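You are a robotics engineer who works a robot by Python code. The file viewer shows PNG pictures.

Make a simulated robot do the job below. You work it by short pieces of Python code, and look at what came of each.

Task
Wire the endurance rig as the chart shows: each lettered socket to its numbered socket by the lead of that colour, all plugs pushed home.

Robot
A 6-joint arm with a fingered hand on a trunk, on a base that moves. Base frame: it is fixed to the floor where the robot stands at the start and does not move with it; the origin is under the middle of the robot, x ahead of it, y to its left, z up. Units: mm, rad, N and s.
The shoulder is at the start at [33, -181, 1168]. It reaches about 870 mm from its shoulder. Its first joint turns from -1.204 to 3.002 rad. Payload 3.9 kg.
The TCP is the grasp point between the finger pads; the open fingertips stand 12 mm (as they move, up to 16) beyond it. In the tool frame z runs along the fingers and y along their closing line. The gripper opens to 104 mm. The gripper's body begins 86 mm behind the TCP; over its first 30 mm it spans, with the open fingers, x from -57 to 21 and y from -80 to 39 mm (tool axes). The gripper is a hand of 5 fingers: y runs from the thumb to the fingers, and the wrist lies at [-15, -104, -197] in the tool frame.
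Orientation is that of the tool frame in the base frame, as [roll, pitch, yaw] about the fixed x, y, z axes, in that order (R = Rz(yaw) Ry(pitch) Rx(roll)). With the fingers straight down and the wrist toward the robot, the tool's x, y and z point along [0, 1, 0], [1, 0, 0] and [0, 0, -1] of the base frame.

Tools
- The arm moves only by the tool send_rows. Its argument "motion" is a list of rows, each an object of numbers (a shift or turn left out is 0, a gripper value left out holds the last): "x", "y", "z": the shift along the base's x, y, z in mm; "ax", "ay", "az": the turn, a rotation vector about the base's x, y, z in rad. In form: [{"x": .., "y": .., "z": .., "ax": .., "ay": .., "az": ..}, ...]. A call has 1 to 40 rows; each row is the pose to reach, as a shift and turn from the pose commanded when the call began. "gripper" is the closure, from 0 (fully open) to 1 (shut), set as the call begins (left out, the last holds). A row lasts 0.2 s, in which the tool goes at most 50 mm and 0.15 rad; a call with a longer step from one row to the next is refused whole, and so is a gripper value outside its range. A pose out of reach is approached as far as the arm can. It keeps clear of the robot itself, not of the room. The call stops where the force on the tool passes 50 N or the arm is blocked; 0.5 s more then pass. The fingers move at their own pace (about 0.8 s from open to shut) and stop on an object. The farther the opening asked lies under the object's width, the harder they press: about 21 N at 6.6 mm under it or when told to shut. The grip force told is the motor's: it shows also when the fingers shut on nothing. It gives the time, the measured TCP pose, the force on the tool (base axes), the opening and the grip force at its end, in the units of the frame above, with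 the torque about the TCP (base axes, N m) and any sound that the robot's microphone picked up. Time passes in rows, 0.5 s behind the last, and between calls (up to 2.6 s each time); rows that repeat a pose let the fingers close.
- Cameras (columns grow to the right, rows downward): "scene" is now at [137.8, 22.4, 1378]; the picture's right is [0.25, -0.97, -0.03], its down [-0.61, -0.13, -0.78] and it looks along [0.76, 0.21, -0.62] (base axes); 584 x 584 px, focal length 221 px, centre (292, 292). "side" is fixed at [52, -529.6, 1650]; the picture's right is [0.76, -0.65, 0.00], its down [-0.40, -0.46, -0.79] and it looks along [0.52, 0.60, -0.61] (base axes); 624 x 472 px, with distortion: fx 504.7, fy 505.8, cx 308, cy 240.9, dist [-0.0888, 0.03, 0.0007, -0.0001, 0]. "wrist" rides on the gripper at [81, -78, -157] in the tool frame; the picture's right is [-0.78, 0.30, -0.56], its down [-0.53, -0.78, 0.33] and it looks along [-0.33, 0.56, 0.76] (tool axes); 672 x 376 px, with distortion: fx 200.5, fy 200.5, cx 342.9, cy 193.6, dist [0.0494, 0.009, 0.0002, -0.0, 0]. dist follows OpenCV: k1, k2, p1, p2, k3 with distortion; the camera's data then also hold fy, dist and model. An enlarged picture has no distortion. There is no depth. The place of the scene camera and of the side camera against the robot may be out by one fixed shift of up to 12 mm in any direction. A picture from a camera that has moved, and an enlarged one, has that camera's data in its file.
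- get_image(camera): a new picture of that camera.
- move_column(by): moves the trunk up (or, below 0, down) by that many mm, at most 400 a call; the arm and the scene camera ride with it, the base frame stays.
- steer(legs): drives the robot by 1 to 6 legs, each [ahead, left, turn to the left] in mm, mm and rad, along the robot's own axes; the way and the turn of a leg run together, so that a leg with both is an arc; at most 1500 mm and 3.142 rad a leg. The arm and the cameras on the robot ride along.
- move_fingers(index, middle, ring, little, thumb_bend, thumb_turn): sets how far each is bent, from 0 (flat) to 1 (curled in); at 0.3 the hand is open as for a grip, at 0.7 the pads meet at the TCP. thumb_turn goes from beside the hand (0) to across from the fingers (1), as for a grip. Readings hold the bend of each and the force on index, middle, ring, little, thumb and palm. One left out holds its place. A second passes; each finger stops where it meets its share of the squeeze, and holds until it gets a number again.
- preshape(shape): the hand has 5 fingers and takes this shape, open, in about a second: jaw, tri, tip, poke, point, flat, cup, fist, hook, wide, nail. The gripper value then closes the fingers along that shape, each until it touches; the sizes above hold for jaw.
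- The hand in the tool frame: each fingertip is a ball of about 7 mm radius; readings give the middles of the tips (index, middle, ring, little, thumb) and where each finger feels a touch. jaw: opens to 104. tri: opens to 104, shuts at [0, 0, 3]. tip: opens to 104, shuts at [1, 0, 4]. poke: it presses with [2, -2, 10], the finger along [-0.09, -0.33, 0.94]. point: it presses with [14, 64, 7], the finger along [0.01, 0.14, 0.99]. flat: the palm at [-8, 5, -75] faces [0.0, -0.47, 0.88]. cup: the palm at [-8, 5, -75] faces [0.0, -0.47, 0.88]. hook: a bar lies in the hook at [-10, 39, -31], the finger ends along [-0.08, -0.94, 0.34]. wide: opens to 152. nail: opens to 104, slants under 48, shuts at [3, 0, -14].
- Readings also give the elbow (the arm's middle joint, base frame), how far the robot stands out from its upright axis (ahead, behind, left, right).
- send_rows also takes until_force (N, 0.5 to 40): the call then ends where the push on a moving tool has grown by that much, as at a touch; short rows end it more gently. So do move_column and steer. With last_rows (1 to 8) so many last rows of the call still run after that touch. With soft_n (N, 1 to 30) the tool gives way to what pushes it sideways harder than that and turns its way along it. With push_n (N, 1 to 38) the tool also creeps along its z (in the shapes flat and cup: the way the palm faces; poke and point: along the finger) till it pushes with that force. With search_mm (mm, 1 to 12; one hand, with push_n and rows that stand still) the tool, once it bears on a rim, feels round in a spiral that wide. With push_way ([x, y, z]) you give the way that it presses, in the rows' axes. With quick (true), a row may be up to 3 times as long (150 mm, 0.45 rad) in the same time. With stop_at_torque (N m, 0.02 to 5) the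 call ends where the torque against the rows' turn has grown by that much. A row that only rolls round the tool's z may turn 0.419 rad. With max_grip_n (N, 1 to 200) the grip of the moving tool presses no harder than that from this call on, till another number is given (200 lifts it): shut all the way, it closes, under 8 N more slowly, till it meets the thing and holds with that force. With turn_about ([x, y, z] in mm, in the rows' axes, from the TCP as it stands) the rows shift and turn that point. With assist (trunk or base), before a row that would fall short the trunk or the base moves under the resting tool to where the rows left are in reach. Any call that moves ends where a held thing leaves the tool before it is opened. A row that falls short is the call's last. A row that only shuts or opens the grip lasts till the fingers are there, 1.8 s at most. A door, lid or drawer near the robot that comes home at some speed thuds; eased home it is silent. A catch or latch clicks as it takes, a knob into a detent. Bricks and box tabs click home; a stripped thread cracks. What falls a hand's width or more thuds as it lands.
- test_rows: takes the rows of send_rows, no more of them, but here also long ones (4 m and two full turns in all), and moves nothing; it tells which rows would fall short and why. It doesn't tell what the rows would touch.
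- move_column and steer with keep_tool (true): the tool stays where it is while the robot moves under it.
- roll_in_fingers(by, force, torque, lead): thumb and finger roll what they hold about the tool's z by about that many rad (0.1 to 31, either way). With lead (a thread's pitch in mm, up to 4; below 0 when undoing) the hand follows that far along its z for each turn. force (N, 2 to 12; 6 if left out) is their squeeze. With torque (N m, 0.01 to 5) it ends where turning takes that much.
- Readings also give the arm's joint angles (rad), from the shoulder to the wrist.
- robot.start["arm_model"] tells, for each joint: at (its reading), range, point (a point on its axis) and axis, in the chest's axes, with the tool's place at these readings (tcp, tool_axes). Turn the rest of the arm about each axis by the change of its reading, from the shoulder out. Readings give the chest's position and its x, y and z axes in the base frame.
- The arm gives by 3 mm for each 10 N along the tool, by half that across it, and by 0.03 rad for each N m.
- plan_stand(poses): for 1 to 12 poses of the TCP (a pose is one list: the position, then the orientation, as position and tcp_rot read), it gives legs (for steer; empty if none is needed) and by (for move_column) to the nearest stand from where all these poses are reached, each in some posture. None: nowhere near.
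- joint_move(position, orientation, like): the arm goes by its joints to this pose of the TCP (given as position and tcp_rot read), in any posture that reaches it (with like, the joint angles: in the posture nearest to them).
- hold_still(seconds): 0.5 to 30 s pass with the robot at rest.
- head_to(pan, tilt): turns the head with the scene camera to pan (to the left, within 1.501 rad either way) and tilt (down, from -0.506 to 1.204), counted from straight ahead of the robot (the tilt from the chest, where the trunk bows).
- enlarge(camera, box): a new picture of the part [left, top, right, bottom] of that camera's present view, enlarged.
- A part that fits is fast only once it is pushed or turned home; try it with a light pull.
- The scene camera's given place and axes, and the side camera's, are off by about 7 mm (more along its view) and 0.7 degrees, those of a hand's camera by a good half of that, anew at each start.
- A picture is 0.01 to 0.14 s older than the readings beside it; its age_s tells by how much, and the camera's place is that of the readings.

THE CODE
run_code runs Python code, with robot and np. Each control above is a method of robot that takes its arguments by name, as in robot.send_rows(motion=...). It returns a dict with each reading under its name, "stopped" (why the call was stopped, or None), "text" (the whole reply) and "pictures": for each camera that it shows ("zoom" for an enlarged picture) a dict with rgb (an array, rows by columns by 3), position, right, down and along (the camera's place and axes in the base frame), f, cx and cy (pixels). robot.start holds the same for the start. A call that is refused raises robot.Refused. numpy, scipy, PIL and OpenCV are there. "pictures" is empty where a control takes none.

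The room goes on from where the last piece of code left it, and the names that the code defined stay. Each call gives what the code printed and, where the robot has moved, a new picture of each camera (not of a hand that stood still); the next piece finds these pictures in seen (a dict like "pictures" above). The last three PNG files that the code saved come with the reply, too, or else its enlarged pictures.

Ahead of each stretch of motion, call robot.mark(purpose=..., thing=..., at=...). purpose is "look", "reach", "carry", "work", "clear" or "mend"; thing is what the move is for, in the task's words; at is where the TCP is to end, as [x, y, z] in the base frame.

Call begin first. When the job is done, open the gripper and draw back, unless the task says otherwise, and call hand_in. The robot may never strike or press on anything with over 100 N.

Request:
begin()

```text
The code runs in /workdir/runs/start0.
clock: 0.0
position: [588.7, -335.8, 1063.8]
tcp_rot: [-3.139, -0.002, 1.571]
wrist_force: [0.1, 0.2, -0.7]
torque: [-0.03, 0.01, -0.01]
grip_width: 103.7
grasp_force: 0.1
shape: jaw
bend: [0.3, 0.3, 0.3, 0.3, 0.3, 0.97]
finger forces: [0.0, 0.0, 0.0, 0.0, 0.1, 0.0]
fingertips: [[6.2, 58.2, 2.5], [-11.3, 58.9, 3.9], [-28.2, 59.0, 0.5], [-42.3, 56.4, -19.2], [-0.3, -58.8, 1.9]]
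joint angles: [1.049, 0.325, 0.0, 1.681, 0.337, -1.988, 0.037]
elbow: [309.7, -286.5, 1015.0]
trunk travel left (down, up): [-275.0, 182.0]
robot x, y, heading: [-1.4, -0.9, -0.002]
stands out: [664.0, 284.0, 284.0, 398.0]
chest position: [-4.3, -2.6, 1170.6]
chest axes: [[0.9959, 0.0003, -0.0903], [0.0, 1.0, 0.0028], [0.0903, -0.0028, 0.9959]]
head pan, tilt: [0.25, 0.585]
at 0 s; pictures: scene, wrist, side
```

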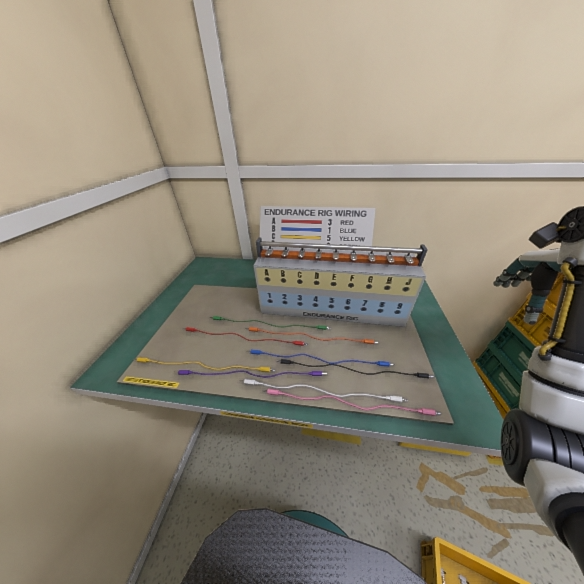

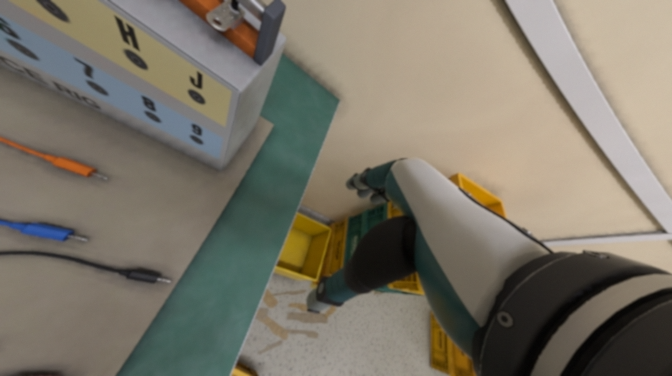

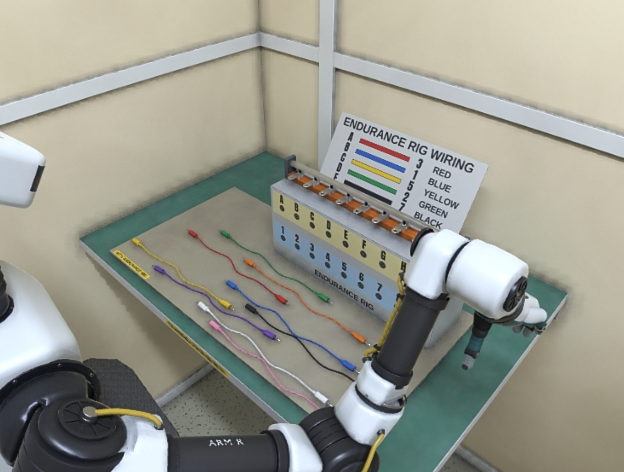

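```python
import json
print(robot.start.keys())
print(robot.start['arm_model'])
for k,v in robot.start['pictures'].items():
    print(k,{a:b for a,b in v.items() if a!='rgb'})
from PIL import Image
def save(p,n): Image.fromarray(p['rgb'] if isinstance(p,dict) else p).save(n)
z1=robot.enlarge(camera='side',box=[310,100,500,260])['pictures']['zoom'];save(z1,'a.png')
z2=robot.enlarge(camera='scene',box=[245,195,435,335])['pictures']['zoom'];save(z2,'b.png')
z3=robot.enlarge(camera='scene',box=[110,290,460,440])['pictures']['zoom'];save(z3,'c.png')
print({a:b for a,b in z3.items() if a!='rgb'},z3['rgb'].shape)
```

```text
dict_keys(['stopped', 'text', 'clock', 'position', 'tcp_rot', 'wrist_force', 'torque', 'grip_width', 'grasp_force', 'shape', 'bend', 'finger forces', 'fingertips', 'joint angles', 'elbow', 'trunk travel left (down, up)', 'robot x, y, heading', 'stands out', 'chest position', 'chest axes', 'head pan, tilt', 'pictures', 'arm_model'])
{'at': [1.04894, 0.32428, 0.0, 1.67988, 0.3365, -1.98776, 0.03718], 'range': [[-1.15192, 2.96706], [-0.40143, 2.56563], [0.0, 0.0], [0.03491, 2.51327], [-2.86234, 2.86234], [-2.00713, 2.00713], [-3.00197, 3.00197]], 'point': [[37.4, -108.4, 1.2], [37.3, -178.1, 1.4], [119.0, -209.8, -45.2], [324.4, -283.9, -128.2], [389.7, -289.8, -50.6], [474.6, -343.9, 139.5], [511.5, -344.1, 98.8]], 'axis': [[-0.0002, -1.0, 0.0028], [-0.4966, -0.0023, -0.868], [0.0, 0.0, 0.0], [-0.2768, -0.9474, 0.1608], [0.4041, 0.0371, 0.914], [0.0265, -0.9992, 0.0288], [0.6723, -0.0035, -0.7402]], 'slides': [False, False, False, False, False, False, False], 'tcp': [596.6, -329.7, -47.4], 'tool_axes': [[0.0009, 1.0, -0.0039], [0.9958, -0.0006, 0.0915], [0.0915, -0.004, -0.9958]]}
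scene {'position': array([ 137.8,   22.4, 1378. ]), 'right': array([ 0.2467, -0.9688, -0.0251]), 'down': array([-0.6074, -0.1344, -0.7829]), 'along': array([ 0.7551,  0.2083, -0.6216]), 'f': 220.7, 'cx': 292.0, 'cy': 292.0, 'age_s': 0.013}
wrist {'position': array([ 510.6, -254. , 1223.5]), 'right': array([ 0.2974, -0.7767,  0.5553]), 'down': array([-0.7766, -0.5351, -0.3327]), 'along': array([ 0.5555, -0.3322, -0.7622]), 'f': 200.5, 'cx': 342.9, 'cy': 193.6, 'fy': 200.5, 'dist': array([ 0.0494,  0.009 ,  0.0002, -0.    ,  0.    ]), 'model': 'radial', 'age_s': 0.027}
side {'position': array([  52. , -529.6, 1650. ]), 'right': array([ 0.7573, -0.653 ,  0.    ]), 'down': array([-0.3977, -0.4612, -0.7932]), 'along': array([ 0.518 ,  0.6007, -0.609 ]), 'f': 504.7, 'cx': 308.0, 'cy': 240.9, 'fy': 505.8, 'dist': array([-0.0888,  0.03  ,  0.0007, -0.0001,  0.    ]), 'model': 'radial', 'age_s': 0.097}
{'position': array([ 137.8,   22.4, 1378. ]), 'right': array([ 0.2467, -0.9688, -0.0251]), 'down': array([-0.6074, -0.1344, -0.7829]), 'along': array([ 0.7551,  0.2083, -0.6216]), 'f': 368.3, 'cx': 303.7, 'cy': 170.2, 'age_s': 0.013} (584, 584, 3)
at 0 s; pictures: a.png, b.png, c.png
```

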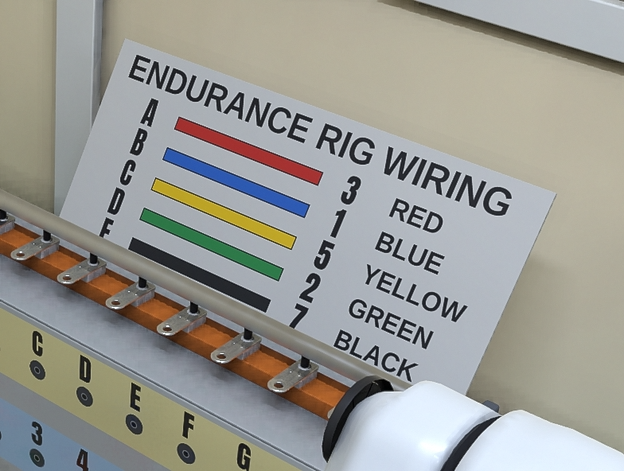

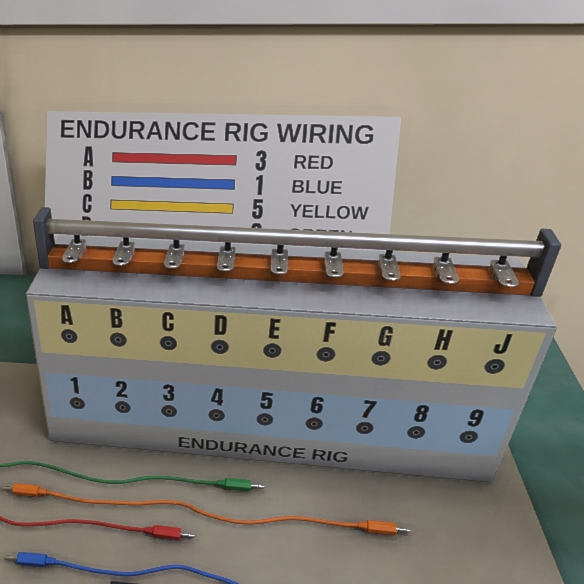

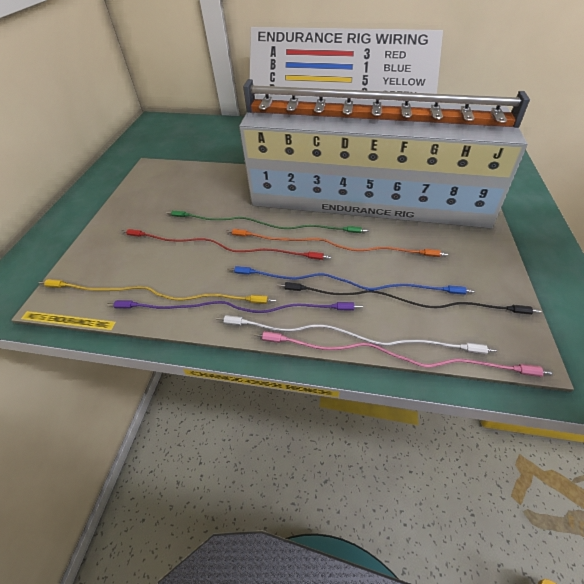

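```python
def zoom(cam,box,name=None):
    z=robot.enlarge(camera=cam,box=list(box))['pictures']['zoom']
    if name: save(z,name)
    return z
za=zoom('side',[380,160,500,280],'a.png')
zb=zoom('side',[100,200,400,440],'b.png')
zc=zoom('wrist',[0,0,300,300],'c.png')
```

```text
at 0 s; pictures: a.png, b.png, c.png
```

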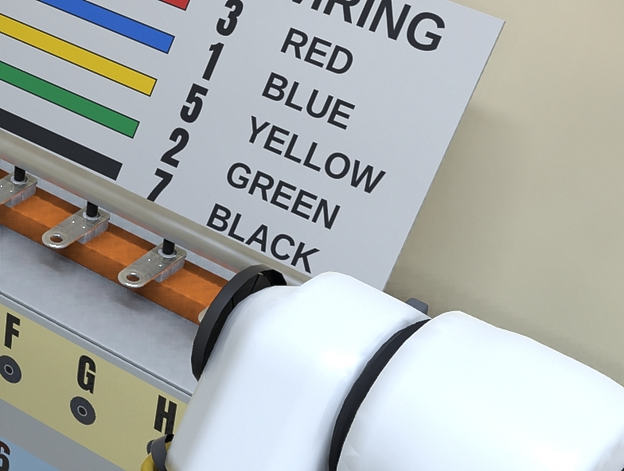

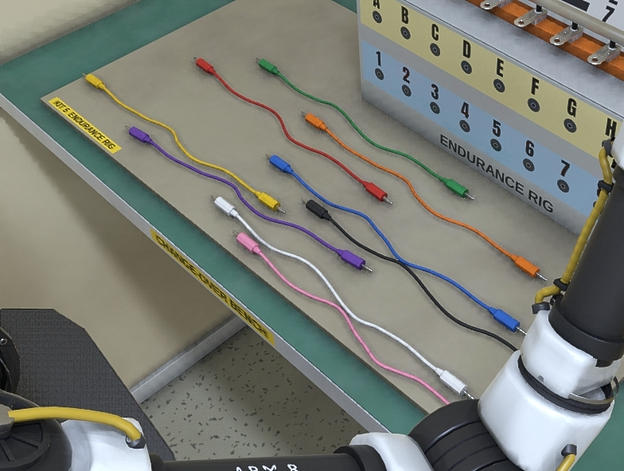

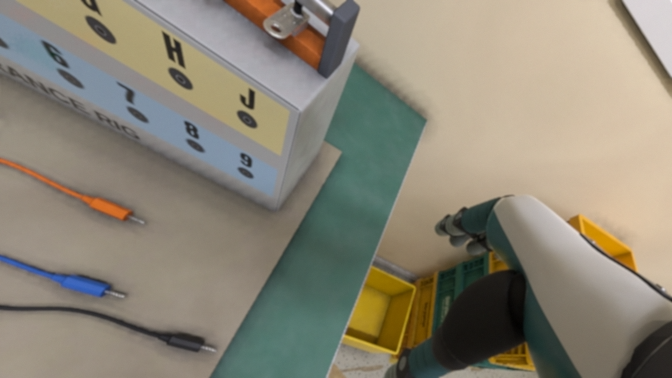

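```python
import cv2
from scipy.spatial.transform import Rotation as Rot
def ray(p,u,v):
    if 'dist' in p and p.get('dist') is not None:
        K=np.array([[p['f'],0,p['cx']],[0,p.get('fy',p['f']),p['cy']],[0,0,1]])
        x,y=cv2.undistortPoints(np.array([[[u,v]]],float),K,np.array(p['dist'],float))[0,0]
    else:
        x=(u-p['cx'])/p['f'];y=(v-p['cy'])/p.get('fy',p['f'])
    d=np.array(p['along'])+x*np.array(p['right'])+y*np.array(p['down'])
    return np.array(p['position'],float),d/np.linalg.norm(d)
def proj(p,X):
    X=np.atleast_2d(np.array(X,float))-p['position']
    c=np.stack([X@p['right'],X@p['down'],X@p['along']],1)
    x=c[:,0]/c[:,2];y=c[:,1]/c[:,2]
    if 'dist' in p and p.get('dist') is not None:
        k1,k2,p1,p2,k3=p['dist'];r2=x*x+y*y;s=1+k1*r2+k2*r2**2+k3*r2**3
        x,y=x*s+2*p1*x*y+p2*(r2+2*x*x),y*s+p1*(r2+2*y*y)+2*p2*x*y
    return np.stack([p['f']*x+p['cx'],p.get('fy',p['f'])*y+p['cy']],1)
def tri(obs):
    A=np.zeros((3,3));b=np.zeros(3);R=[]
    for p,u,v in obs:
        o,d=ray(p,u,v);M=np.eye(3)-np.outer(d,d);A+=M;b+=M@o;R.append((M,o))
    X=np.linalg.solve(A,b)
    return X,[round(float(np.linalg.norm(M@(X-o))),1) for M,o in R]
def onplane(p,u,v,n,c):
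    o,d=ray(p,u,v);n=np.array(n,float);return o+d*(c-n@o)/(n@d)
def onz(p,u,v,z): return onplane(p,u,v,[0,0,1],z)
np.set_printoptions(precision=1,suppress=True,linewidth=150)
s1=zoom('scene',[250,240,340,330],'a.png')
s2=zoom('scene',[335,245,425,335],'b.png')
d1=zoom('side',[260,180,420,320],'c.png')
```

```text
at 0 s; pictures: a.png, b.png, c.png
```

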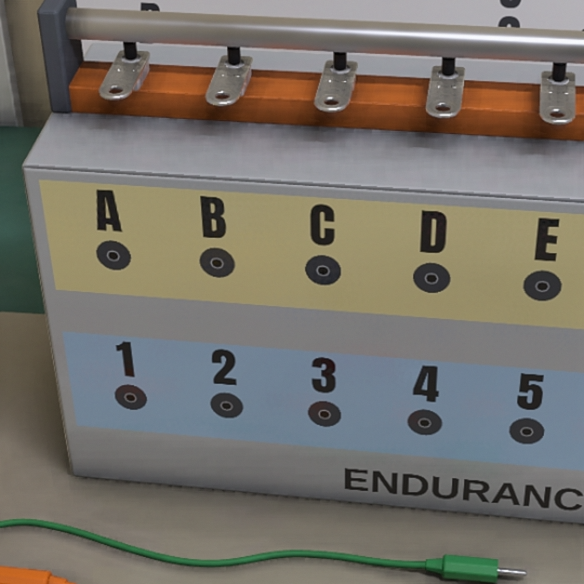

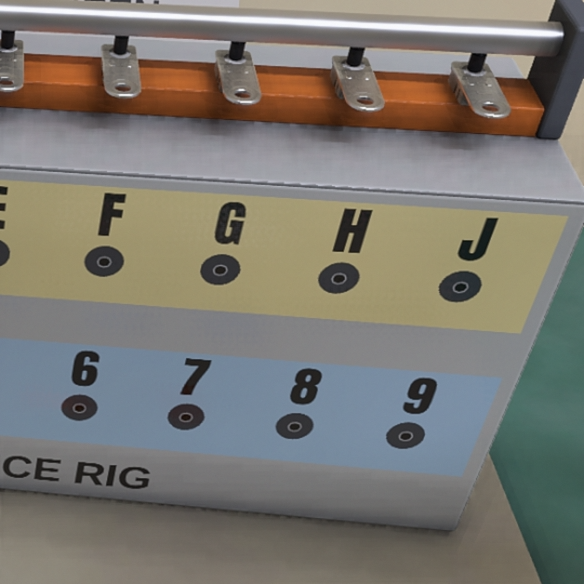

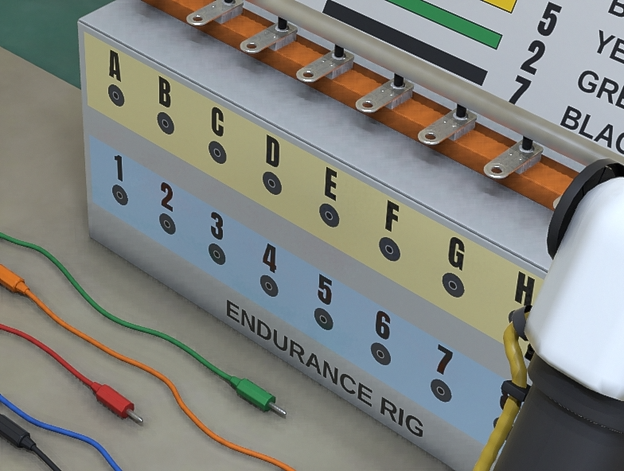

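```python
S_sc={'A':(s1,113.5,255.5),'B':(s1,217,262.5),'C':(s1,323,270),'D':(s1,431,278),'E':(s1,542,285.5),'1':(s1,130.5,397.5),'2':(s1,226.5,405.5),'3':(s1,324.5,414),'4':(s1,424.5,422.5),'5':(s1,526.5,431.5),
'F':(s2,104,261.5),'G':(s2,220,270),'H':(s2,339,278.5),'J':(s2,460,287),'6':(s2,79,407.5),'7':(s2,186,417),'8':(s2,294.5,426),'9':(s2,405,436)}
S_sd={'A':(116,95.5),'B':(165.5,123.5),'C':(217.5,152.5),'D':(272,183),'E':(329,215),'F':(389.5,249),'G':(453,285),'1':(120,195),'2':(167.5,224),'3':(217,254),'4':(269,285.5),'5':(323.5,319),'6':(381,353.5),'7':(441,390.5)}
SK={}
for k in S_sd:
    X,r=tri([S_sc[k],(d1,*S_sd[k])]);SK[k]=X;print(k,X,r)
print('bottom left',tri([(s1,73,474),(d1,90,237)]))
print('top left',tri([(s1,23,166),(d1,78,20)]))
print('green tip',tri([(s1,526,573),(d1,286,415)]))
print('chart TL',tri([(z2,48,111),(z1,125,39)]))
print('chart TR',tri([(z2,401,117),(z1,557,193)]))
print('red bar L',tri([(z2,113,157),(z1,177,123)]), 'yellow bar L',tri([(z2,111,205),(z1,153,184)]))
print('red bar R',tri([(z2,237,160),(z1,321,178)]), 'yellow bar R',tri([(z2,233,208),(z1,294,242)]))
```

```text
A [ 629.4  231.2 1009.6] [1.5, 1.5]
B [ 633.7  183.9 1009.7] [1.3, 1.3]
C [ 638.   136.6 1009.9] [1.3, 1.3]
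D [ 642.3   89.3 1009.8] [1.3, 1.3]
E [ 646.1   41.8 1010.4] [1.3, 1.3]
F [ 650.4   -5.7 1010.4] [1.3, 1.3]
G [ 654.6  -53.2 1010.4] [1.2, 1.2]
1 [628.9 230.5 925.8] [1.4, 1.4]
2 [633.3 183.2 925.8] [1.3, 1.3]
3 [637.3 135.9 926.1] [1.3, 1.3]
4 [641.5  88.5 926.3] [1.3, 1.3]
5 [645.8  41.2 926.1] [1.2, 1.2]
6 [650.4  -6.1 926.2] [1.2, 1.2]
7 [654.2 -53.8 926.5] [1.1, 1.1]
bottom left (array([626.9, 266.2, 868. ]), [0.9, 0.9])
top left (array([ 628. ,  268.2, 1052.6]), [1.5, 1.5])
green tip (array([606.9,  32.4, 872.2]), [0.6, 0.6])
chart TL (array([ 931.6,  353.5, 1119. ]), [1.2, 1.2])
chart TR (array([ 977.1,  -60.3, 1119.8]), [1.1, 1.1])
red bar L (array([ 914.9,  268.2, 1073.9]), [1.2, 1.2]) yellow bar L (array([ 886. ,  265.1, 1025.1]), [1.6, 1.6])
red bar R (array([ 930. ,  118.9, 1075.2]), [1.6, 1.6]) yellow bar R (array([ 902.3,  116.7, 1026.8]), [1.4, 1.4])
at 0 s; pictures: none, as the robot has not moved
```

```python
e1=zoom('scene',[370,355,445,430],'a.png')
e2=zoom('side',[205,265,309,345],'b.png')
e3=zoom('scene',[232,340,302,410],'c.png')
print(robot.start['text'])
```

```text
clock: 0.0
position: [588.7, -335.8, 1063.8]
tcp_rot: [-3.139, -0.002, 1.571]
wrist_force: [0.1, 0.2, -0.7]
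torque: [-0.03, 0.01, -0.01]
grip_width: 103.7
grasp_force: 0.1
shape: jaw
bend: [0.3, 0.3, 0.3, 0.3, 0.3, 0.97]
finger forces: [0.0, 0.0, 0.0, 0.0, 0.1, 0.0]
fingertips: [[6.2, 58.2, 2.5], [-11.3, 58.9, 3.9], [-28.2, 59.0, 0.5], [-42.3, 56.4, -19.2], [-0.3, -58.8, 1.9]]
joint angles: [1.049, 0.325, 0.0, 1.681, 0.337, -1.988, 0.037]
elbow: [309.7, -286.5, 1015.0]
trunk travel left (down, up): [-275.0, 182.0]
robot x, y, heading: [-1.4, -0.9, -0.002]
stands out: [664.0, 284.0, 284.0, 398.0]
chest position: [-4.3, -2.6, 1170.6]
chest axes: [[0.9959, 0.0003, -0.0903], [0.0, 1.0, 0.0028], [0.0903, -0.0028, 0.9959]]
head pan, tilt: [0.25, 0.585]
at 0 s; pictures: a.png, b.png, c.png
```

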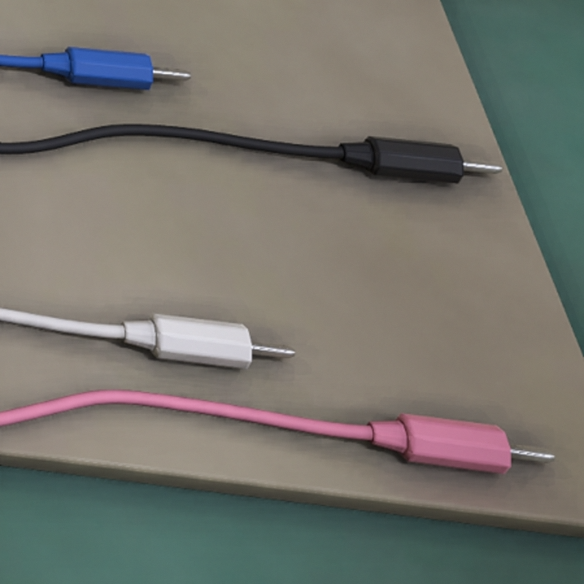

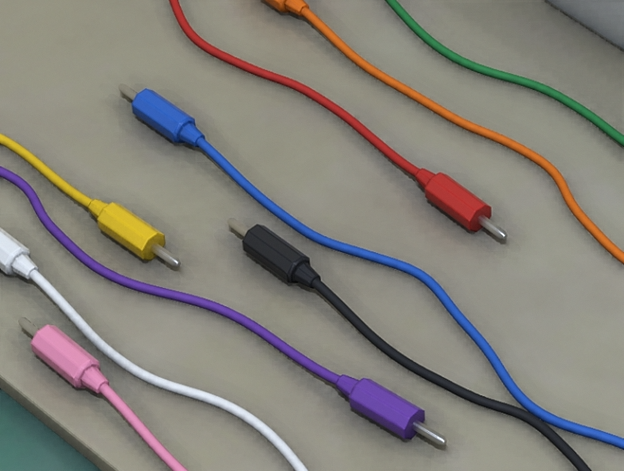

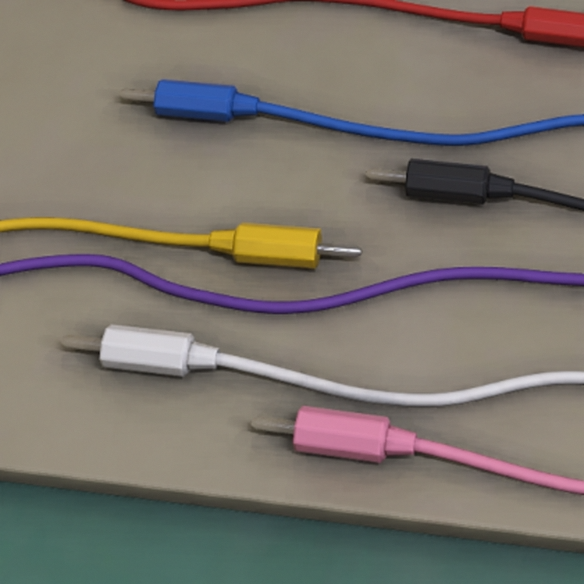

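```python
for n,a,b in [('yel tip',(362,252),(180,266)),('yel pinbase',(319,249),(156,248)),('yel relief end',(210,239),(91,204)),
              ('blue tip',(118,96),(121,87)),('blue rel end',(258,106),(201,143)),('black tip',(364,176),(230,222)),('black rel',(513,188),(316,282)),('pink tip',(250,425),(21,320)),('pink rel',(414,443),(104,389))]:
    print(n,tri([(e3,*a),(e2,*b)]))
AM=robot.start['arm_model']
at=np.array(AM['at']);rng=np.array(AM['range']);pts=np.array(AM['point']);axs=np.array(AM['axis'])
tcp0=np.array(AM['tcp']);TA=np.array(AM['tool_axes']).T
U,_,Vt=np.linalg.svd(TA);TA=U@Vt
def fk_chest(q,full=False):
    R=np.eye(3);t=np.zeros(3);P=[]
    for i in range(7):
        P.append(R@pts[i]+t)
        if i==2: continue
        a=axs[i]/np.linalg.norm(axs[i]);Ri=Rot.from_rotvec(a*(q[i]-at[i])).as_matrix()
        t=t+R@(pts[i]-Ri@pts[i]);R=R@Ri
    if full: return R@tcp0+t,R@TA,np.array(P)
    return R@tcp0+t,R@TA
def chest(r): return np.array(r['chest position']),np.array(r['chest axes']).T
c0,C0=chest(robot.start)
p,R=fk_chest(robot.start['joint angles']);print(c0+C0@p,Rot.from_matrix(C0@R).as_euler('xyz').round(3).tolist())
def RR(rpy): return Rot.from_euler('xyz',rpy).as_matrix()
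def rpy(R): return Rot.from_matrix(R).as_euler('xyz')
# mat corners
print('mat',[onz(z3,*uv,866) for uv in [(139,158),(12,321),(573,388)]])
print('table',[onz(robot.start['pictures']['scene'],*uv,860) for uv in [(71,387),(197,258),(500,450)]])
```

```text
yel tip (array([431.9, 154. , 873.6]), [0.8, 0.8])
yel pinbase (array([430. , 167.2, 873.7]), [1.1, 1.1])
yel relief end (array([423.5, 200. , 876.5]), [0.8, 0.8])
blue tip (array([469.5, 251.2, 872.4]), [1.5, 1.5])
blue rel end (array([475.4, 203.8, 873. ]), [0.9, 0.9])
black tip (array([459.4, 162.2, 871.6]), [1.3, 1.3])
black rel (array([464.4, 114.5, 873.8]), [1.1, 1.1])
pink tip (array([372.7, 168.2, 874.1]), [1.2, 1.2])
pink rel (array([378.1, 121.6, 873.6]), [0.6, 0.6])
[ 585.4 -332.2 1069. ] [3.14, 0.002, 1.57]
mat [array([720.3, 588.3, 866. ]), array([310.5, 533.5, 866. ]), array([ 405.3, -246.6,  866. ])]
table [array([274.6, 644.2, 860. ]), array([922.4, 705.1, 860. ]), array([ 375.3, -321.7,  860. ])]
at 0 s; pictures: none, as the robot has not moved
```

```python
f1=zoom('scene',[125,295,265,435],'a.png')
f2=zoom('scene',[235,290,385,440],'b.png')
f3=zoom('side',[262,140,366,220],'c.png')
```

```text
at 0 s; pictures: a.png, b.png, c.png
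```

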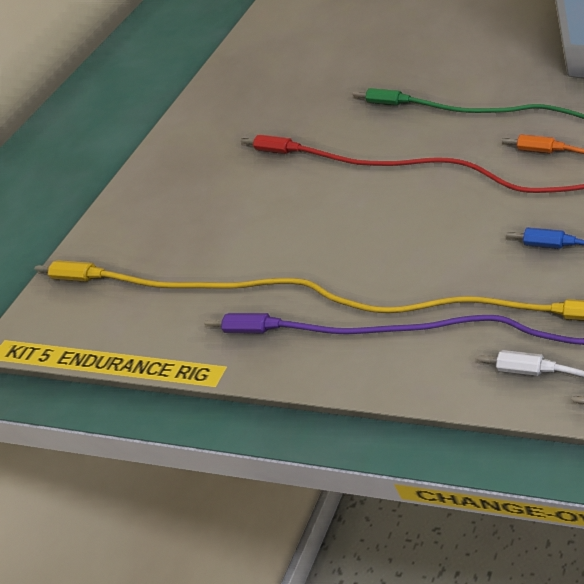

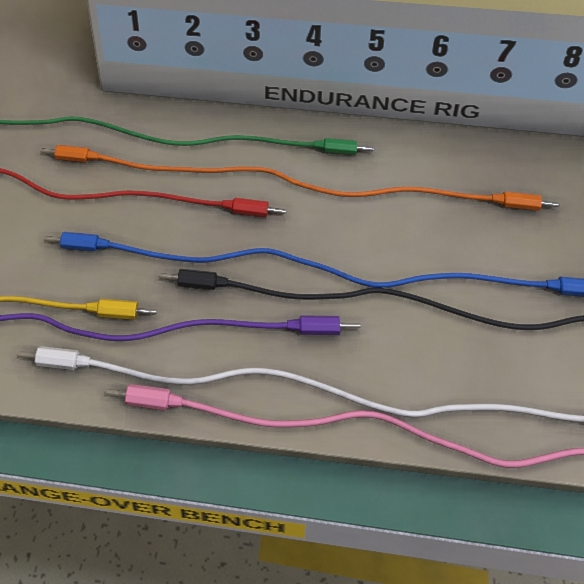

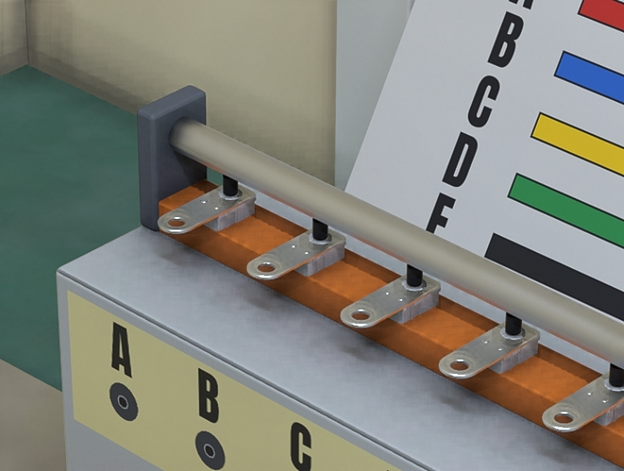

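```python
ZP=873.5
raw={'green':((f1,353,96,410,99),(f2,374,149,314,145)),
'red':((f1,241,142,301,148),(f2,287,211,222,205)),
'orange':((f2,41,151,96,155),(f2,559,205,494,199)),
'blue':((e3,118,96,258,106),(e1,190,75,44,63)),
'black':((e3,364,176,513,188),(e1,502,169,341,153)),
'yellow':((f1,35,269,104,273),(e3,362,252,210,239)),
'purple':((f1,205,323,281,323),(f2,361,326,289,324)),
'white':((e3,59,344,217,358),(e1,295,352,124,332)),
'pink':((e3,250,425,414,443),(e1,555,456,371,432))}
PL={}
for c,(l,r) in raw.items():
    for s,e in zip('LR',(l,r)):
        t=onz(e[0],e[1],e[2],ZP);b=onz(e[0],e[3],e[4],ZP);d=t-b;L=np.linalg.norm(d)
        PL[c+s]=(t,d/L);print(c+s,t,'len',round(L,1),'dir',round(np.degrees(np.arctan2(d[1],d[0])),1))
    print('  span',np.linalg.norm(PL[c+'L'][0]-PL[c+'R'][0]).round())
print('tab hole',tri([(s1,117,93),(f3,177,221)]))
print('post base',tri([(s1,52,113),(f3,141,225)]))
print('rail',tri([(s1,72,24),(f3,178,133)]))
print('post top',onplane(f3,187,86,[0,1,0],272))
w0=robot.start['pictures']['wrist']
print('rear right top',onz(zc,358,42,1053),'front right top',onz(zc,300,111,1053), 'front right bottom',onz(zc,275,209,867))
for k,uv in {'G':(101,30),'H':(180,78),'J':(247,119),'7':(137,115),'8':(195,145),'9':(245,172)}.items():
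    print(k,tri([S_sc[k],(zc,*uv)]))
```

```text
greenL [561.4 419.1 873.5] len 45.9 dir 98.8
greenR [605.   32.2 873.5] len 46.5 dir -82.2
  span 389.0
redL [499.6 475.5 873.5] len 47.6 dir 95.9
redR [530.9  86.7 873.5] len 47.6 dir -83.4
  span 390.0
orangeL [544.5 285.8 873.5] len 44.2 dir 97.6
orangeR [ 581.  -103.6  873.5] len 45.7 dir -83.7
  span 391.0
blueL [467.1 250.  873.5] len 47.2 dir 98.4
blueR [ 517.  -139.2  873.5] len 46.6 dir -82.2
  span 392.0
blackL [456.7 161.3 873.5] len 47.5 dir 98.1
blackR [ 504.1 -229.6  873.5] len 47.7 dir -83.2
  span 394.0
yellowL [372.5 539.1 873.5] len 47.4 dir 99.7
yellowR [431.  153.8 873.5] len 47.5 dir -82.0
  span 390.0
purpleL [364.8 404.4 873.5] len 47.2 dir 103.4
purpleR [451.9  23.3 873.5] len 46.0 dir -78.3
  span 391.0
whiteL [381.6 231.5 873.5] len 47.4 dir 98.2
whiteR [ 428.5 -159.   873.5] len 47.3 dir -83.4
  span 393.0
pinkL [371.6 168.1 873.5] len 47.0 dir 97.2
pinkR [ 414.8 -223.3  873.5] len 47.5 dir -84.0
  span 394.0
tab hole (array([ 660.8,  234.4, 1075.6]), [2.5, 2.5])
post base (array([ 672.6,  271.9, 1053.8]), [1.6, 1.6])
rail (array([ 684.5,  262.1, 1093.9]), [2.0, 2.0])
post top [ 697.4  272.  1108. ]
rear right top [ 783.2 -179.6 1053. ] front right top [ 664.9 -191.4 1053. ] front right bottom [ 670.8 -188.   867. ]
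G (array([ 660. ,  -54.9, 1003.9]), [1.1, 1.1])
H (array([ 663.6, -103.1, 1004.5]), [1.1, 1.1])
J (array([ 667.9, -151.3, 1004.3]), [1.6, 1.6])
7 (array([659.2, -55.5, 919.4]), [1.1, 1.1])
8 (array([ 663.7, -103.4,  919.7]), [0.9, 0.9])
9 (array([ 667.2, -151.2,  920.1]), [1.1, 1.1])
at 0 s; pictures: none, as the robot has not moved
```

```python
idx=[0,1,3,4,5,6]
axn=np.array([a/np.linalg.norm(a) if np.linalg.norm(a)>0 else a for a in axs])
def rod(a,t):
    K=np.array([[0,-a[2],a[1]],[a[2],0,-a[0]],[-a[1],a[0],0]]);return np.eye(3)+np.sin(t)*K+(1-np.cos(t))*K@K
def fkJ(q):
    R=np.eye(3);t=np.zeros(3);P=[];A=[]
    for i in idx:
        P.append(R@pts[i]+t);A.append(R@axn[i])
        Ri=rod(axn[i],q[i]-at[i]);t=t+R@(pts[i]-Ri@pts[i]);R=R@Ri
    p=R@tcp0+t;P=np.array(P);A=np.array(A)
    return p,R@TA,np.vstack([np.cross(A,p-P).T,A.T*200]),P
def logR(R):
    return cv2.Rodrigues(R)[0].ravel()
def ik(pw,Rw,ch,q0,it=40):
    c,C=ch;pt=C.T@(np.array(pw)-c);Rt=C.T@Rw;q=np.array(q0,float)
    for k in range(it):
        p,R,J,P=fkJ(q);e=np.r_[pt-p,200*logR(Rt@R.T)]
        if np.linalg.norm(e)<0.3: break
        dq=J.T@np.linalg.solve(J@J.T+100*np.eye(6),e);m=np.abs(dq).max()
        if m>0.4:dq*=0.4/m
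        q[idx]+=dq;q=np.clip(q,rng[:,0],rng[:,1])
    return q,np.linalg.norm(e)
def margin(q): return np.minimum(q-rng[:,0],rng[:,1]-q)[idx].min()
def Rz(a): return rod(np.array([0,0,1.]),a)
def mkchest(bx,by,h,dz): return np.array([bx,by,0])+Rz(h)@(c0+[0,0,dz]),Rz(h)@C0
def toolR(d,theta,s,roll=0):
    # d: plug direction (horizontal), s=+1: plug along +tool x, -1: along -tool x
    d=np.array(d,float);d/=np.linalg.norm(d);up=np.array([0,0,1.]);up=up-d*(up@d);up/=np.linalg.norm(up)
    z=np.sin(theta)*d-np.cos(theta)*up;x=s*(np.cos(theta)*d+np.sin(theta)*up);y=np.cross(z,x)
    return rod(d,roll)@np.stack([x,y,z],1)
nrm=np.array([np.cos(np.radians(5.1)),np.sin(np.radians(5.1)),0])
lat=np.array([-nrm[1],nrm[0],0])
sock={k:SK['A']-lat*47.6*i for i,k in enumerate('ABCDEFGHJ')}
sock.update({k:SK['A']-lat*47.6*i-[0,0,84] for i,k in enumerate('123456789')})
q_s=np.array(robot.start['joint angles'])
seeds=[np.array([.6,.3,0,1.3,.3,-1.2,0]),np.array([.6,.3,0,1.3,-1,-1.2,1]),np.array([.6,.3,0,1.3,1.2,-1.2,-1])]
def best(p,R,ch):
    out=[]
    for s in seeds:
        q,e=ik(p,R,ch,s)
        if e<1: return q,margin(q)
    return None,-1
import time
t0=time.time()
np.set_printoptions(precision=2)
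for by in (200,330):
  for dz in (0,120):
    ch=mkchest(30,by,0,dz)
    print('by',by,'dz',dz)
    for name,s,th in (('L',1,40),('R',-1,45),('R',1,40)):
        row=[]
        for c in raw:
            t,d=PL[c+name];q,m=best(t-d*28,toolR(d,np.radians(th),s),ch);row.append(m)
        print(' ',name,s,np.array(row))
    for s in (1,-1):
        print('  ins',s,np.array([best(sock[k]-nrm*15,toolR(nrm,np.radians(42),s),ch)[1] for k in 'AEJ159']))
print(time.time()-t0)
```

```text
by 200 dz 0
  L 1 [-1.   -1.   -1.   -1.    0.22 -1.   -1.   -1.   -1.  ]
  R -1 [-1.   -1.    0.16  0.24  0.45 -1.   -1.    0.21  0.17]
  R 1 [-1 -1 -1 -1 -1 -1 -1 -1 -1]
  ins 1 [-1.   -1.    0.41 -1.   -1.    0.48]
  ins -1 [-1.    0.21  0.35 -1.    0.36  0.47]
by 200 dz 120
  L 1 [-1.   -1.   -1.   -1.    0.35 -1.   -1.   -1.    0.23]
  R -1 [-1.   -1.    0.22  0.29  0.59 -1.   -1.    0.33  0.49]
  R 1 [-1 -1 -1 -1 -1 -1 -1 -1 -1]
  ins 1 [-1.   -1.    0.48 -1.    0.    0.47]
  ins -1 [-1.    0.42  0.52 -1.    0.54  0.61]
by 330 dz 0
  L 1 [-1.   -1.    0.37  0.25  0.28 -1.   -1.   -1.   -1.  ]
  R -1 [ 0.17 -1.    0.59  0.51  0.59 -1.    0.01  0.25 -1.  ]
  R 1 [-1 -1 -1 -1 -1 -1 -1 -1 -1]
  ins 1 [-1.    0.29  0.51 -1.    0.29  0.7 ]
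  ins -1 [0.12 0.37 0.23 0.28 0.49 0.34]
by 330 dz 120
  L 1 [ 0.01 -1.    0.38  0.51  0.53 -1.   -1.    0.27  0.29]
  R -1 [ 0.22  0.02  0.56  0.72  0.89 -1.    0.15  0.57  0.65]
  R 1 [-1 -1 -1 -1 -1 -1 -1 -1 -1]
  ins 1 [-1.    0.3   0.79 -1.    0.32  0.77]
  ins -1 [ 0.35  0.54  0.39  0.36  0.64 -1.  ]
6.618195056915283
at 0 s; pictures: none, as the robot has not moved
```

```python
sc0=robot.start['pictures']['scene']
print('wall floor',onz(sc0,203,420,0),onz(sc0,136,580,0))
print('wall rail',tri([(sc0,166,172),(robot.start['pictures']['side'],259,39)]))
def evalstand(bx,by,h,dz,verbose=False):
    ch=mkchest(bx,by,h,dz);res={}
    for name,s,th in (('L',1,40),('R',-1,45)):
        res[name]=np.array([best(PL[c+name][0]-PL[c+name][1]*28,toolR(PL[c+name][1],np.radians(th),s),ch)[1] for c in raw])
    for s in (1,-1):
        res[s]=np.array([best(sock[k]-nrm*15,toolR(nrm,np.radians(42),s),ch)[1] for k in 'AEJ159'])
    if verbose:
        for k,v in res.items(): print('  ',k,v)
    a=np.concatenate(list(res.values()));return (a>0.1).sum(),a.min()
seeds=seeds[:2]
out=[]
t0=time.time()
for bx in (-60,0,50):
  for by in (200,280,360):
    for h in (0.15,0.35,0.55):
        out.append((evalstand(bx,by,h,140),bx,by,h))
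out.sort(reverse=True)
for o in out[:6]:
    print(o);evalstand(*o[1:],140,True)
print(time.time()-t0)
```

```text
wall floor [530.09 696.22   0.  ] [-41.83 630.83  -0.  ]
wall rail (array([ 956.58,  745.51, 1220.26]), [0.4, 0.4])
((np.int64(27), np.float64(-1.0)), -60, 200, 0.55)
   L [ 0.43  0.2   0.75  0.56  0.54 -1.    0.13  0.34  0.36]
   R [ 0.6   0.4   0.81  0.76  0.54  0.09  0.46  0.54 -1.  ]
   1 [0.29 0.4  0.39 0.3  0.6  0.52]
   -1 [0.66 0.74 0.14 0.81 0.89 0.66]
((np.int64(26), np.float64(-1.0)), -60, 360, 0.35)
   L [ 0.57  0.35  0.93  0.67  0.76 -1.    0.4   0.45  0.33]
   R [ 0.72  0.57  1.02  0.99  0.85  0.28  0.65  0.44 -1.  ]
   1 [0.38 0.61 0.93 0.39 0.83 0.9 ]
   -1 [ 0.77  0.89 -1.    0.92  0.9  -1.  ]
((np.int64(26), np.float64(-1.0)), -60, 360, 0.15)
   L [ 0.33  0.13  0.64  0.79  0.85 -1.    0.25  0.51  0.55]
   R [0.48 0.34 0.75 0.89 1.07 0.07 0.5  0.86 0.9 ]
   1 [0.15 0.59 0.96 0.18 0.57 0.74]
   -1 [ 0.59  0.61 -1.    0.64  0.71 -1.  ]
((np.int64(26), np.float64(-1.0)), -60, 280, 0.35)
   L [ 0.38  0.15  0.7   0.63  0.64 -1.    0.17  0.39  0.41]
   R [0.54 0.37 0.84 0.91 0.93 0.07 0.49 0.67 0.42]
   1 [0.21 0.57 0.81 0.23 0.65 0.85]
   -1 [ 0.69  0.92 -1.    0.73  0.96 -1.  ]
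((np.int64(25), np.float64(-1.0)), 0, 280, 0.35)
   L [ 0.31  0.04  0.69  0.46  0.47 -1.    0.02  0.26  0.32]
   R [ 0.51  0.3   0.88  0.72  0.58 -1.    0.41  0.46 -1.  ]
   1 [0.11 0.47 0.62 0.15 0.64 0.68]
   -1 [0.51 0.71 0.76 0.66 0.86 0.62]
((np.int64(25), np.float64(-1.0)), -60, 200, 0.35)
   L [ 0.22  0.01  0.48  0.54  0.6  -1.   -1.    0.41  0.36]
   R [ 0.38  0.2   0.65  0.76  0.88 -1.    0.23  0.63  0.62]
   1 [0.08 0.47 0.68 0.11 0.46 0.85]
   -1 [0.52 0.83 0.76 0.5  0.93 0.76]
15.204891204833984
at 0 s; pictures: none, as the robot has not moved
```

```python
for st in [(-30,270,0.35,60),(-30,270,0.35,140),(-30,270,0.35,180),(-50,270,0.45,140),(-50,300,0.3,140)]:
    print(st);evalstand(*st,True)
```

```text
(-30, 270, 0.35, 60)
   L [ 0.31  0.01  0.61  0.34  0.37 -1.   -1.    0.12 -1.  ]
   R [ 0.52  0.28  0.73  0.57 -1.   -1.    0.4  -1.   -1.  ]
   1 [0.12 0.33 0.58 0.14 0.52 0.75]
   -1 [0.5  0.74 0.67 0.64 0.82 0.7 ]
(-30, 270, 0.35, 140)
   L [ 0.32  0.08  0.67  0.54  0.54 -1.    0.06  0.32  0.34]
   R [ 0.51  0.31  0.84  0.81  0.78 -1.    0.41  0.59  0.17]
   1 [0.14 0.52 0.74 0.18 0.62 0.78]
   -1 [0.64 0.82 0.7  0.7  0.97 0.54]
(-30, 270, 0.35, 180)
   L [ 0.33  0.11  0.65  0.66  0.66 -1.    0.11  0.44  0.45]
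   R [0.5  0.33 0.8  0.93 0.88 0.04 0.42 0.7  0.51]
   1 [0.16 0.61 0.8  0.2  0.6  0.75]
   -1 [ 0.7   0.88  0.7   0.68  1.06 -1.  ]
(-50, 270, 0.45, 140)
   L [ 0.46  0.22  0.81  0.56  0.57 -1.    0.23  0.35  0.4 ]
   R [ 0.63  0.44  0.93  0.82  0.58  0.12  0.57  0.44 -1.  ]
   1 [0.29 0.47 0.57 0.3  0.68 0.64]
   -1 [ 0.64  0.86  0.72  0.79  1.01 -1.  ]
(-50, 300, 0.3, 140)
   L [ 0.36  0.13  0.69  0.63  0.65 -1.    0.17  0.39  0.41]
   R [0.52 0.35 0.83 0.92 0.97 0.05 0.48 0.69 0.47]
   1 [0.18 0.59 0.84 0.21 0.63 0.91]
   -1 [ 0.66  0.86 -1.    0.71  0.91 -1.  ]
at 0 s; pictures: none, as the robot has not moved
```

```python
def show(r,keys=('clock','stopped','position','tcp_rot','wrist_force','grip_width','grasp_force','joint angles')):
    print({k:r.get(k) for k in keys})
robot.mark(purpose='look',thing='wiring chart behind the rig, from the working stand',at=[630,175,1224])
r=robot.move_column(by=160);show(r)
r=robot.steer(legs=[[13,279,0.38]]);print(r['text'])
```

```text
{'clock': 2.6, 'stopped': None, 'position': [589.6, -336.2, 1222.9], 'tcp_rot': [-3.137, -0.004, 1.571], 'wrist_force': [-0.3, -0.1, -0.7], 'grip_width': 103.7, 'grasp_force': 0.0, 'joint angles': [0.998, 0.293, 0.0, 1.567, 0.291, -1.92, -0.002]}
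clock: 5.0
position: [630.2, 184.2, 1225.0]
tcp_rot: [-3.14, -0.001, 1.951]
wrist_force: [-0.3, -0.1, -0.2]
torque: [0.0, 0.06, 0.0]
grip_width: 103.7
grasp_force: 0.1
shape: jaw
bend: [0.3, 0.3, 0.3, 0.3, 0.3, 0.97]
finger forces: [0.0, 0.0, 0.0, 0.0, 0.1, 0.1]
fingertips: [[6.2, 58.2, 2.5], [-11.3, 58.9, 3.9], [-28.2, 59.0, 0.5], [-42.3, 56.4, -19.2], [-0.3, -58.8, 1.9]]
joint angles: [1.002, 0.29, 0.0, 1.567, 0.29, -1.923, -0.002]
elbow: [334.0, 126.9, 1186.1]
trunk travel left (down, up): [-434.0, 23.0]
robot x, y, heading: [-43.3, 275.3, 0.384]
stands out: [665.0, 302.0, 284.0, 396.0]
chest position: [-64.1, 263.1, 1331.0]
chest axes: [[0.9283, 0.3718, -0.0038], [-0.3718, 0.9283, 0.0015], [0.0041, 0.0, 1.0]]
head pan, tilt: [0.25, 0.585]
at 5 s; pictures: scene, wrist, side
```

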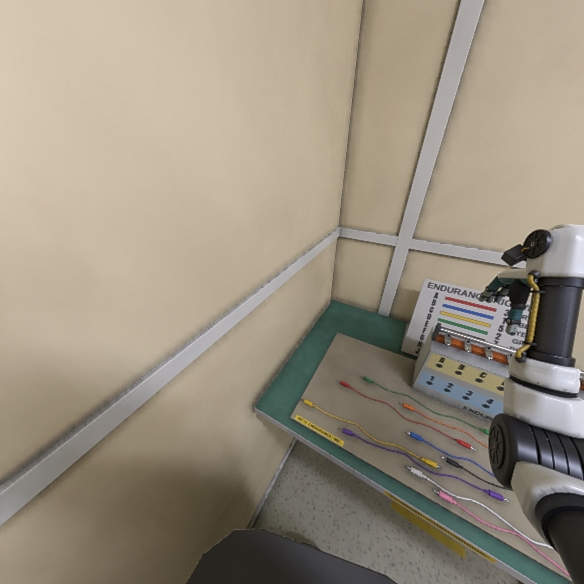

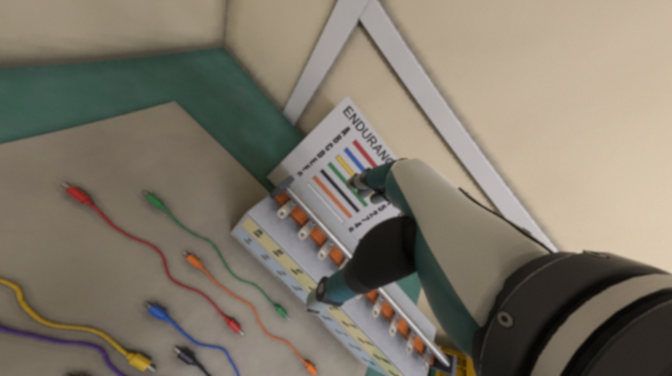

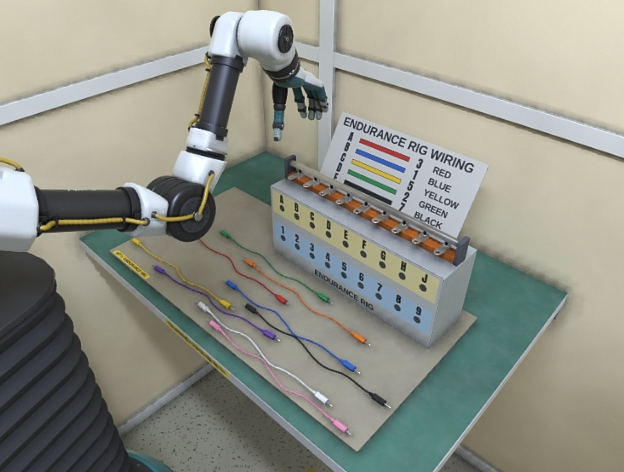

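```python
cur=r
g1=zoom('wrist',[265,110,425,270],'a.png')
g2=zoom('scene',[395,270,535,410],'b.png')
print(seen['wrist']['position'],seen['scene']['position'])
```

```text
[ 528.1  231.5 1383.6] [  40.1  332.9 1550.5]
at 5 s; pictures: a.png, b.png
```

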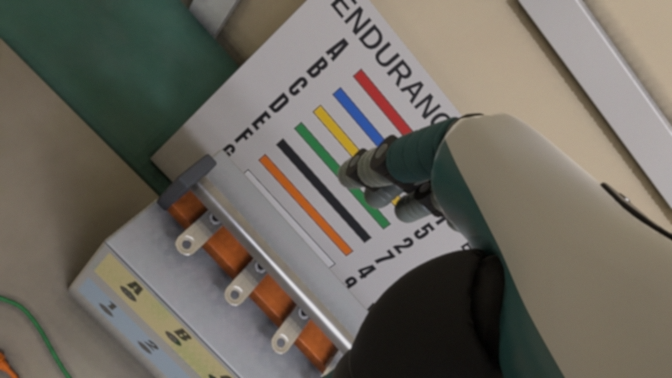

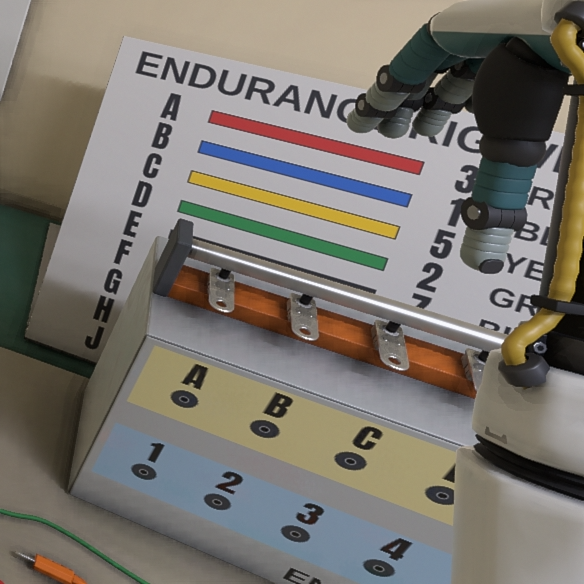

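```python
robot.mark(purpose='look',thing='bench and wiring chart',at=[630,184,1225])
r=robot.head_to(pan=-0.6,tilt=0.85)
r=robot.preshape(shape='tip');cur=r;print(r['text'])
ch=chest(cur)
camT=np.array([81,-78,-157.]);camA=np.array([[-0.78,0.30,-0.56],[-0.53,-0.78,0.33],[-0.33,0.56,0.76]])
w=robot.get_image(camera='wrist')['pictures']['wrist']
Rc=RR(cur['tcp_rot']);camT=Rc.T@(w['position']-cur['position']);camA=np.array([Rc.T@w[k] for k in('right','down','along')]);print(camT,camA.round(4).tolist())
def wcam(p,R):
    d=dict(w);d['position']=p+R@camT
    for k,a in zip(('right','down','along'),camA): d[k]=R@a
    return d
tg=np.array([[822,75,880],[812,260,880],[828,0,880]])
for yaw,th in ((60,15),(45,20),(30,25),(75,10)):
    R=toolR([np.cos(np.radians(yaw)),np.sin(np.radians(yaw)),0],np.radians(th),1)
    for cam in ([700,230,1340],[700,150,1340]):
        p=np.array(cam)-R@camT;q,e=ik(p,R,ch,cur['joint angles'])
        print(yaw,th,p,q,round(e,1),proj(wcam(p,R),tg).round().tolist())
```

```text
clock: 7.5
position: [630.0, 181.1, 1225.5]
tcp_rot: [-3.14, -0.002, 1.952]
wrist_force: [0.8, 0.5, 0.2]
torque: [-0.02, 0.02, -0.02]
grip_width: 103.3
grasp_force: 0.1
shape: tip
bend: [0.31, 0.92, 0.93, 0.92, 0.3, 0.97]
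finger forces: [0.0, 0.0, 0.0, 0.1, 0.1, 0.0]
fingertips: [[0.7, 58.3, 2.8], [-9.0, -3.9, -45.6], [-24.4, -7.1, -53.4], [-37.2, -8.5, -56.3], [-0.3, -58.8, 1.9]]
joint angles: [1.004, 0.29, 0.0, 1.567, 0.29, -1.923, 0.0]
elbow: [334.0, 126.9, 1186.1]
trunk travel left (down, up): [-434.0, 23.0]
robot x, y, heading: [-43.3, 275.2, 0.384]
stands out: [655.0, 302.0, 284.0, 398.0]
chest position: [-63.8, 261.0, 1331.2]
chest axes: [[0.9284, 0.3716, -0.0036], [-0.3716, 0.9284, 0.0028], [0.0044, -0.0013, 1.0]]
head pan, tilt: [-0.599, 0.85]
[  83.    -77.54 -157.51] [[-0.7759, 0.2962, -0.5571], [-0.534, -0.7786, 0.3296], [-0.3362, 0.5531, 0.7622]]
60 15 [ 747.44  157.1  1166.37] [ 1.12  0.23  0.    0.96 -0.15 -1.44  0.79] 0.0 [[328.0, 234.0], [242.0, 248.0], [355.0, 229.0]]
60 15 [ 747.44   77.1  1166.37] [ 1.08  0.38  0.    1.   -0.01 -1.44  0.71] 0.0 [[295.0, 238.0], [192.0, 254.0], [326.0, 232.0]]
45 20 [ 737.77  158.11 1163.6 ] [ 1.05  0.19  0.    1.05 -0.29 -1.49  1.08] 0.1 [[327.0, 228.0], [246.0, 265.0], [351.0, 215.0]]
45 20 [ 737.77   78.11 1163.6 ] [ 1.    0.35  0.    1.11 -0.14 -1.49  1.01] 0.1 [[295.0, 240.0], [197.0, 285.0], [324.0, 226.0]]
30 25 [ 731.27  158.52 1162.17] [ 1.02  0.14  0.    1.07 -0.45 -1.52  1.36] 0.0 [[322.0, 226.0], [252.0, 285.0], [343.0, 208.0]]
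30 25 [ 731.27   78.52 1162.17] [ 0.96  0.31  0.    1.15 -0.3  -1.53  1.3 ] 0.0 [[295.0, 247.0], [207.0, 320.0], [319.0, 225.0]]
75 10 [ 760.82  157.39 1170.47] [ 1.23  0.25  0.    0.78 -0.04 -1.36  0.49] 0.0 [[325.0, 245.0], [240.0, 236.0], [353.0, 248.0]]
75 10 [ 760.82   77.39 1170.47] [ 1.21  0.39  0.    0.79  0.08 -1.36  0.39] 0.0 [[292.0, 240.0], [193.0, 229.0], [324.0, 243.0]]
at 7 s; pictures: scene, wrist, side
```

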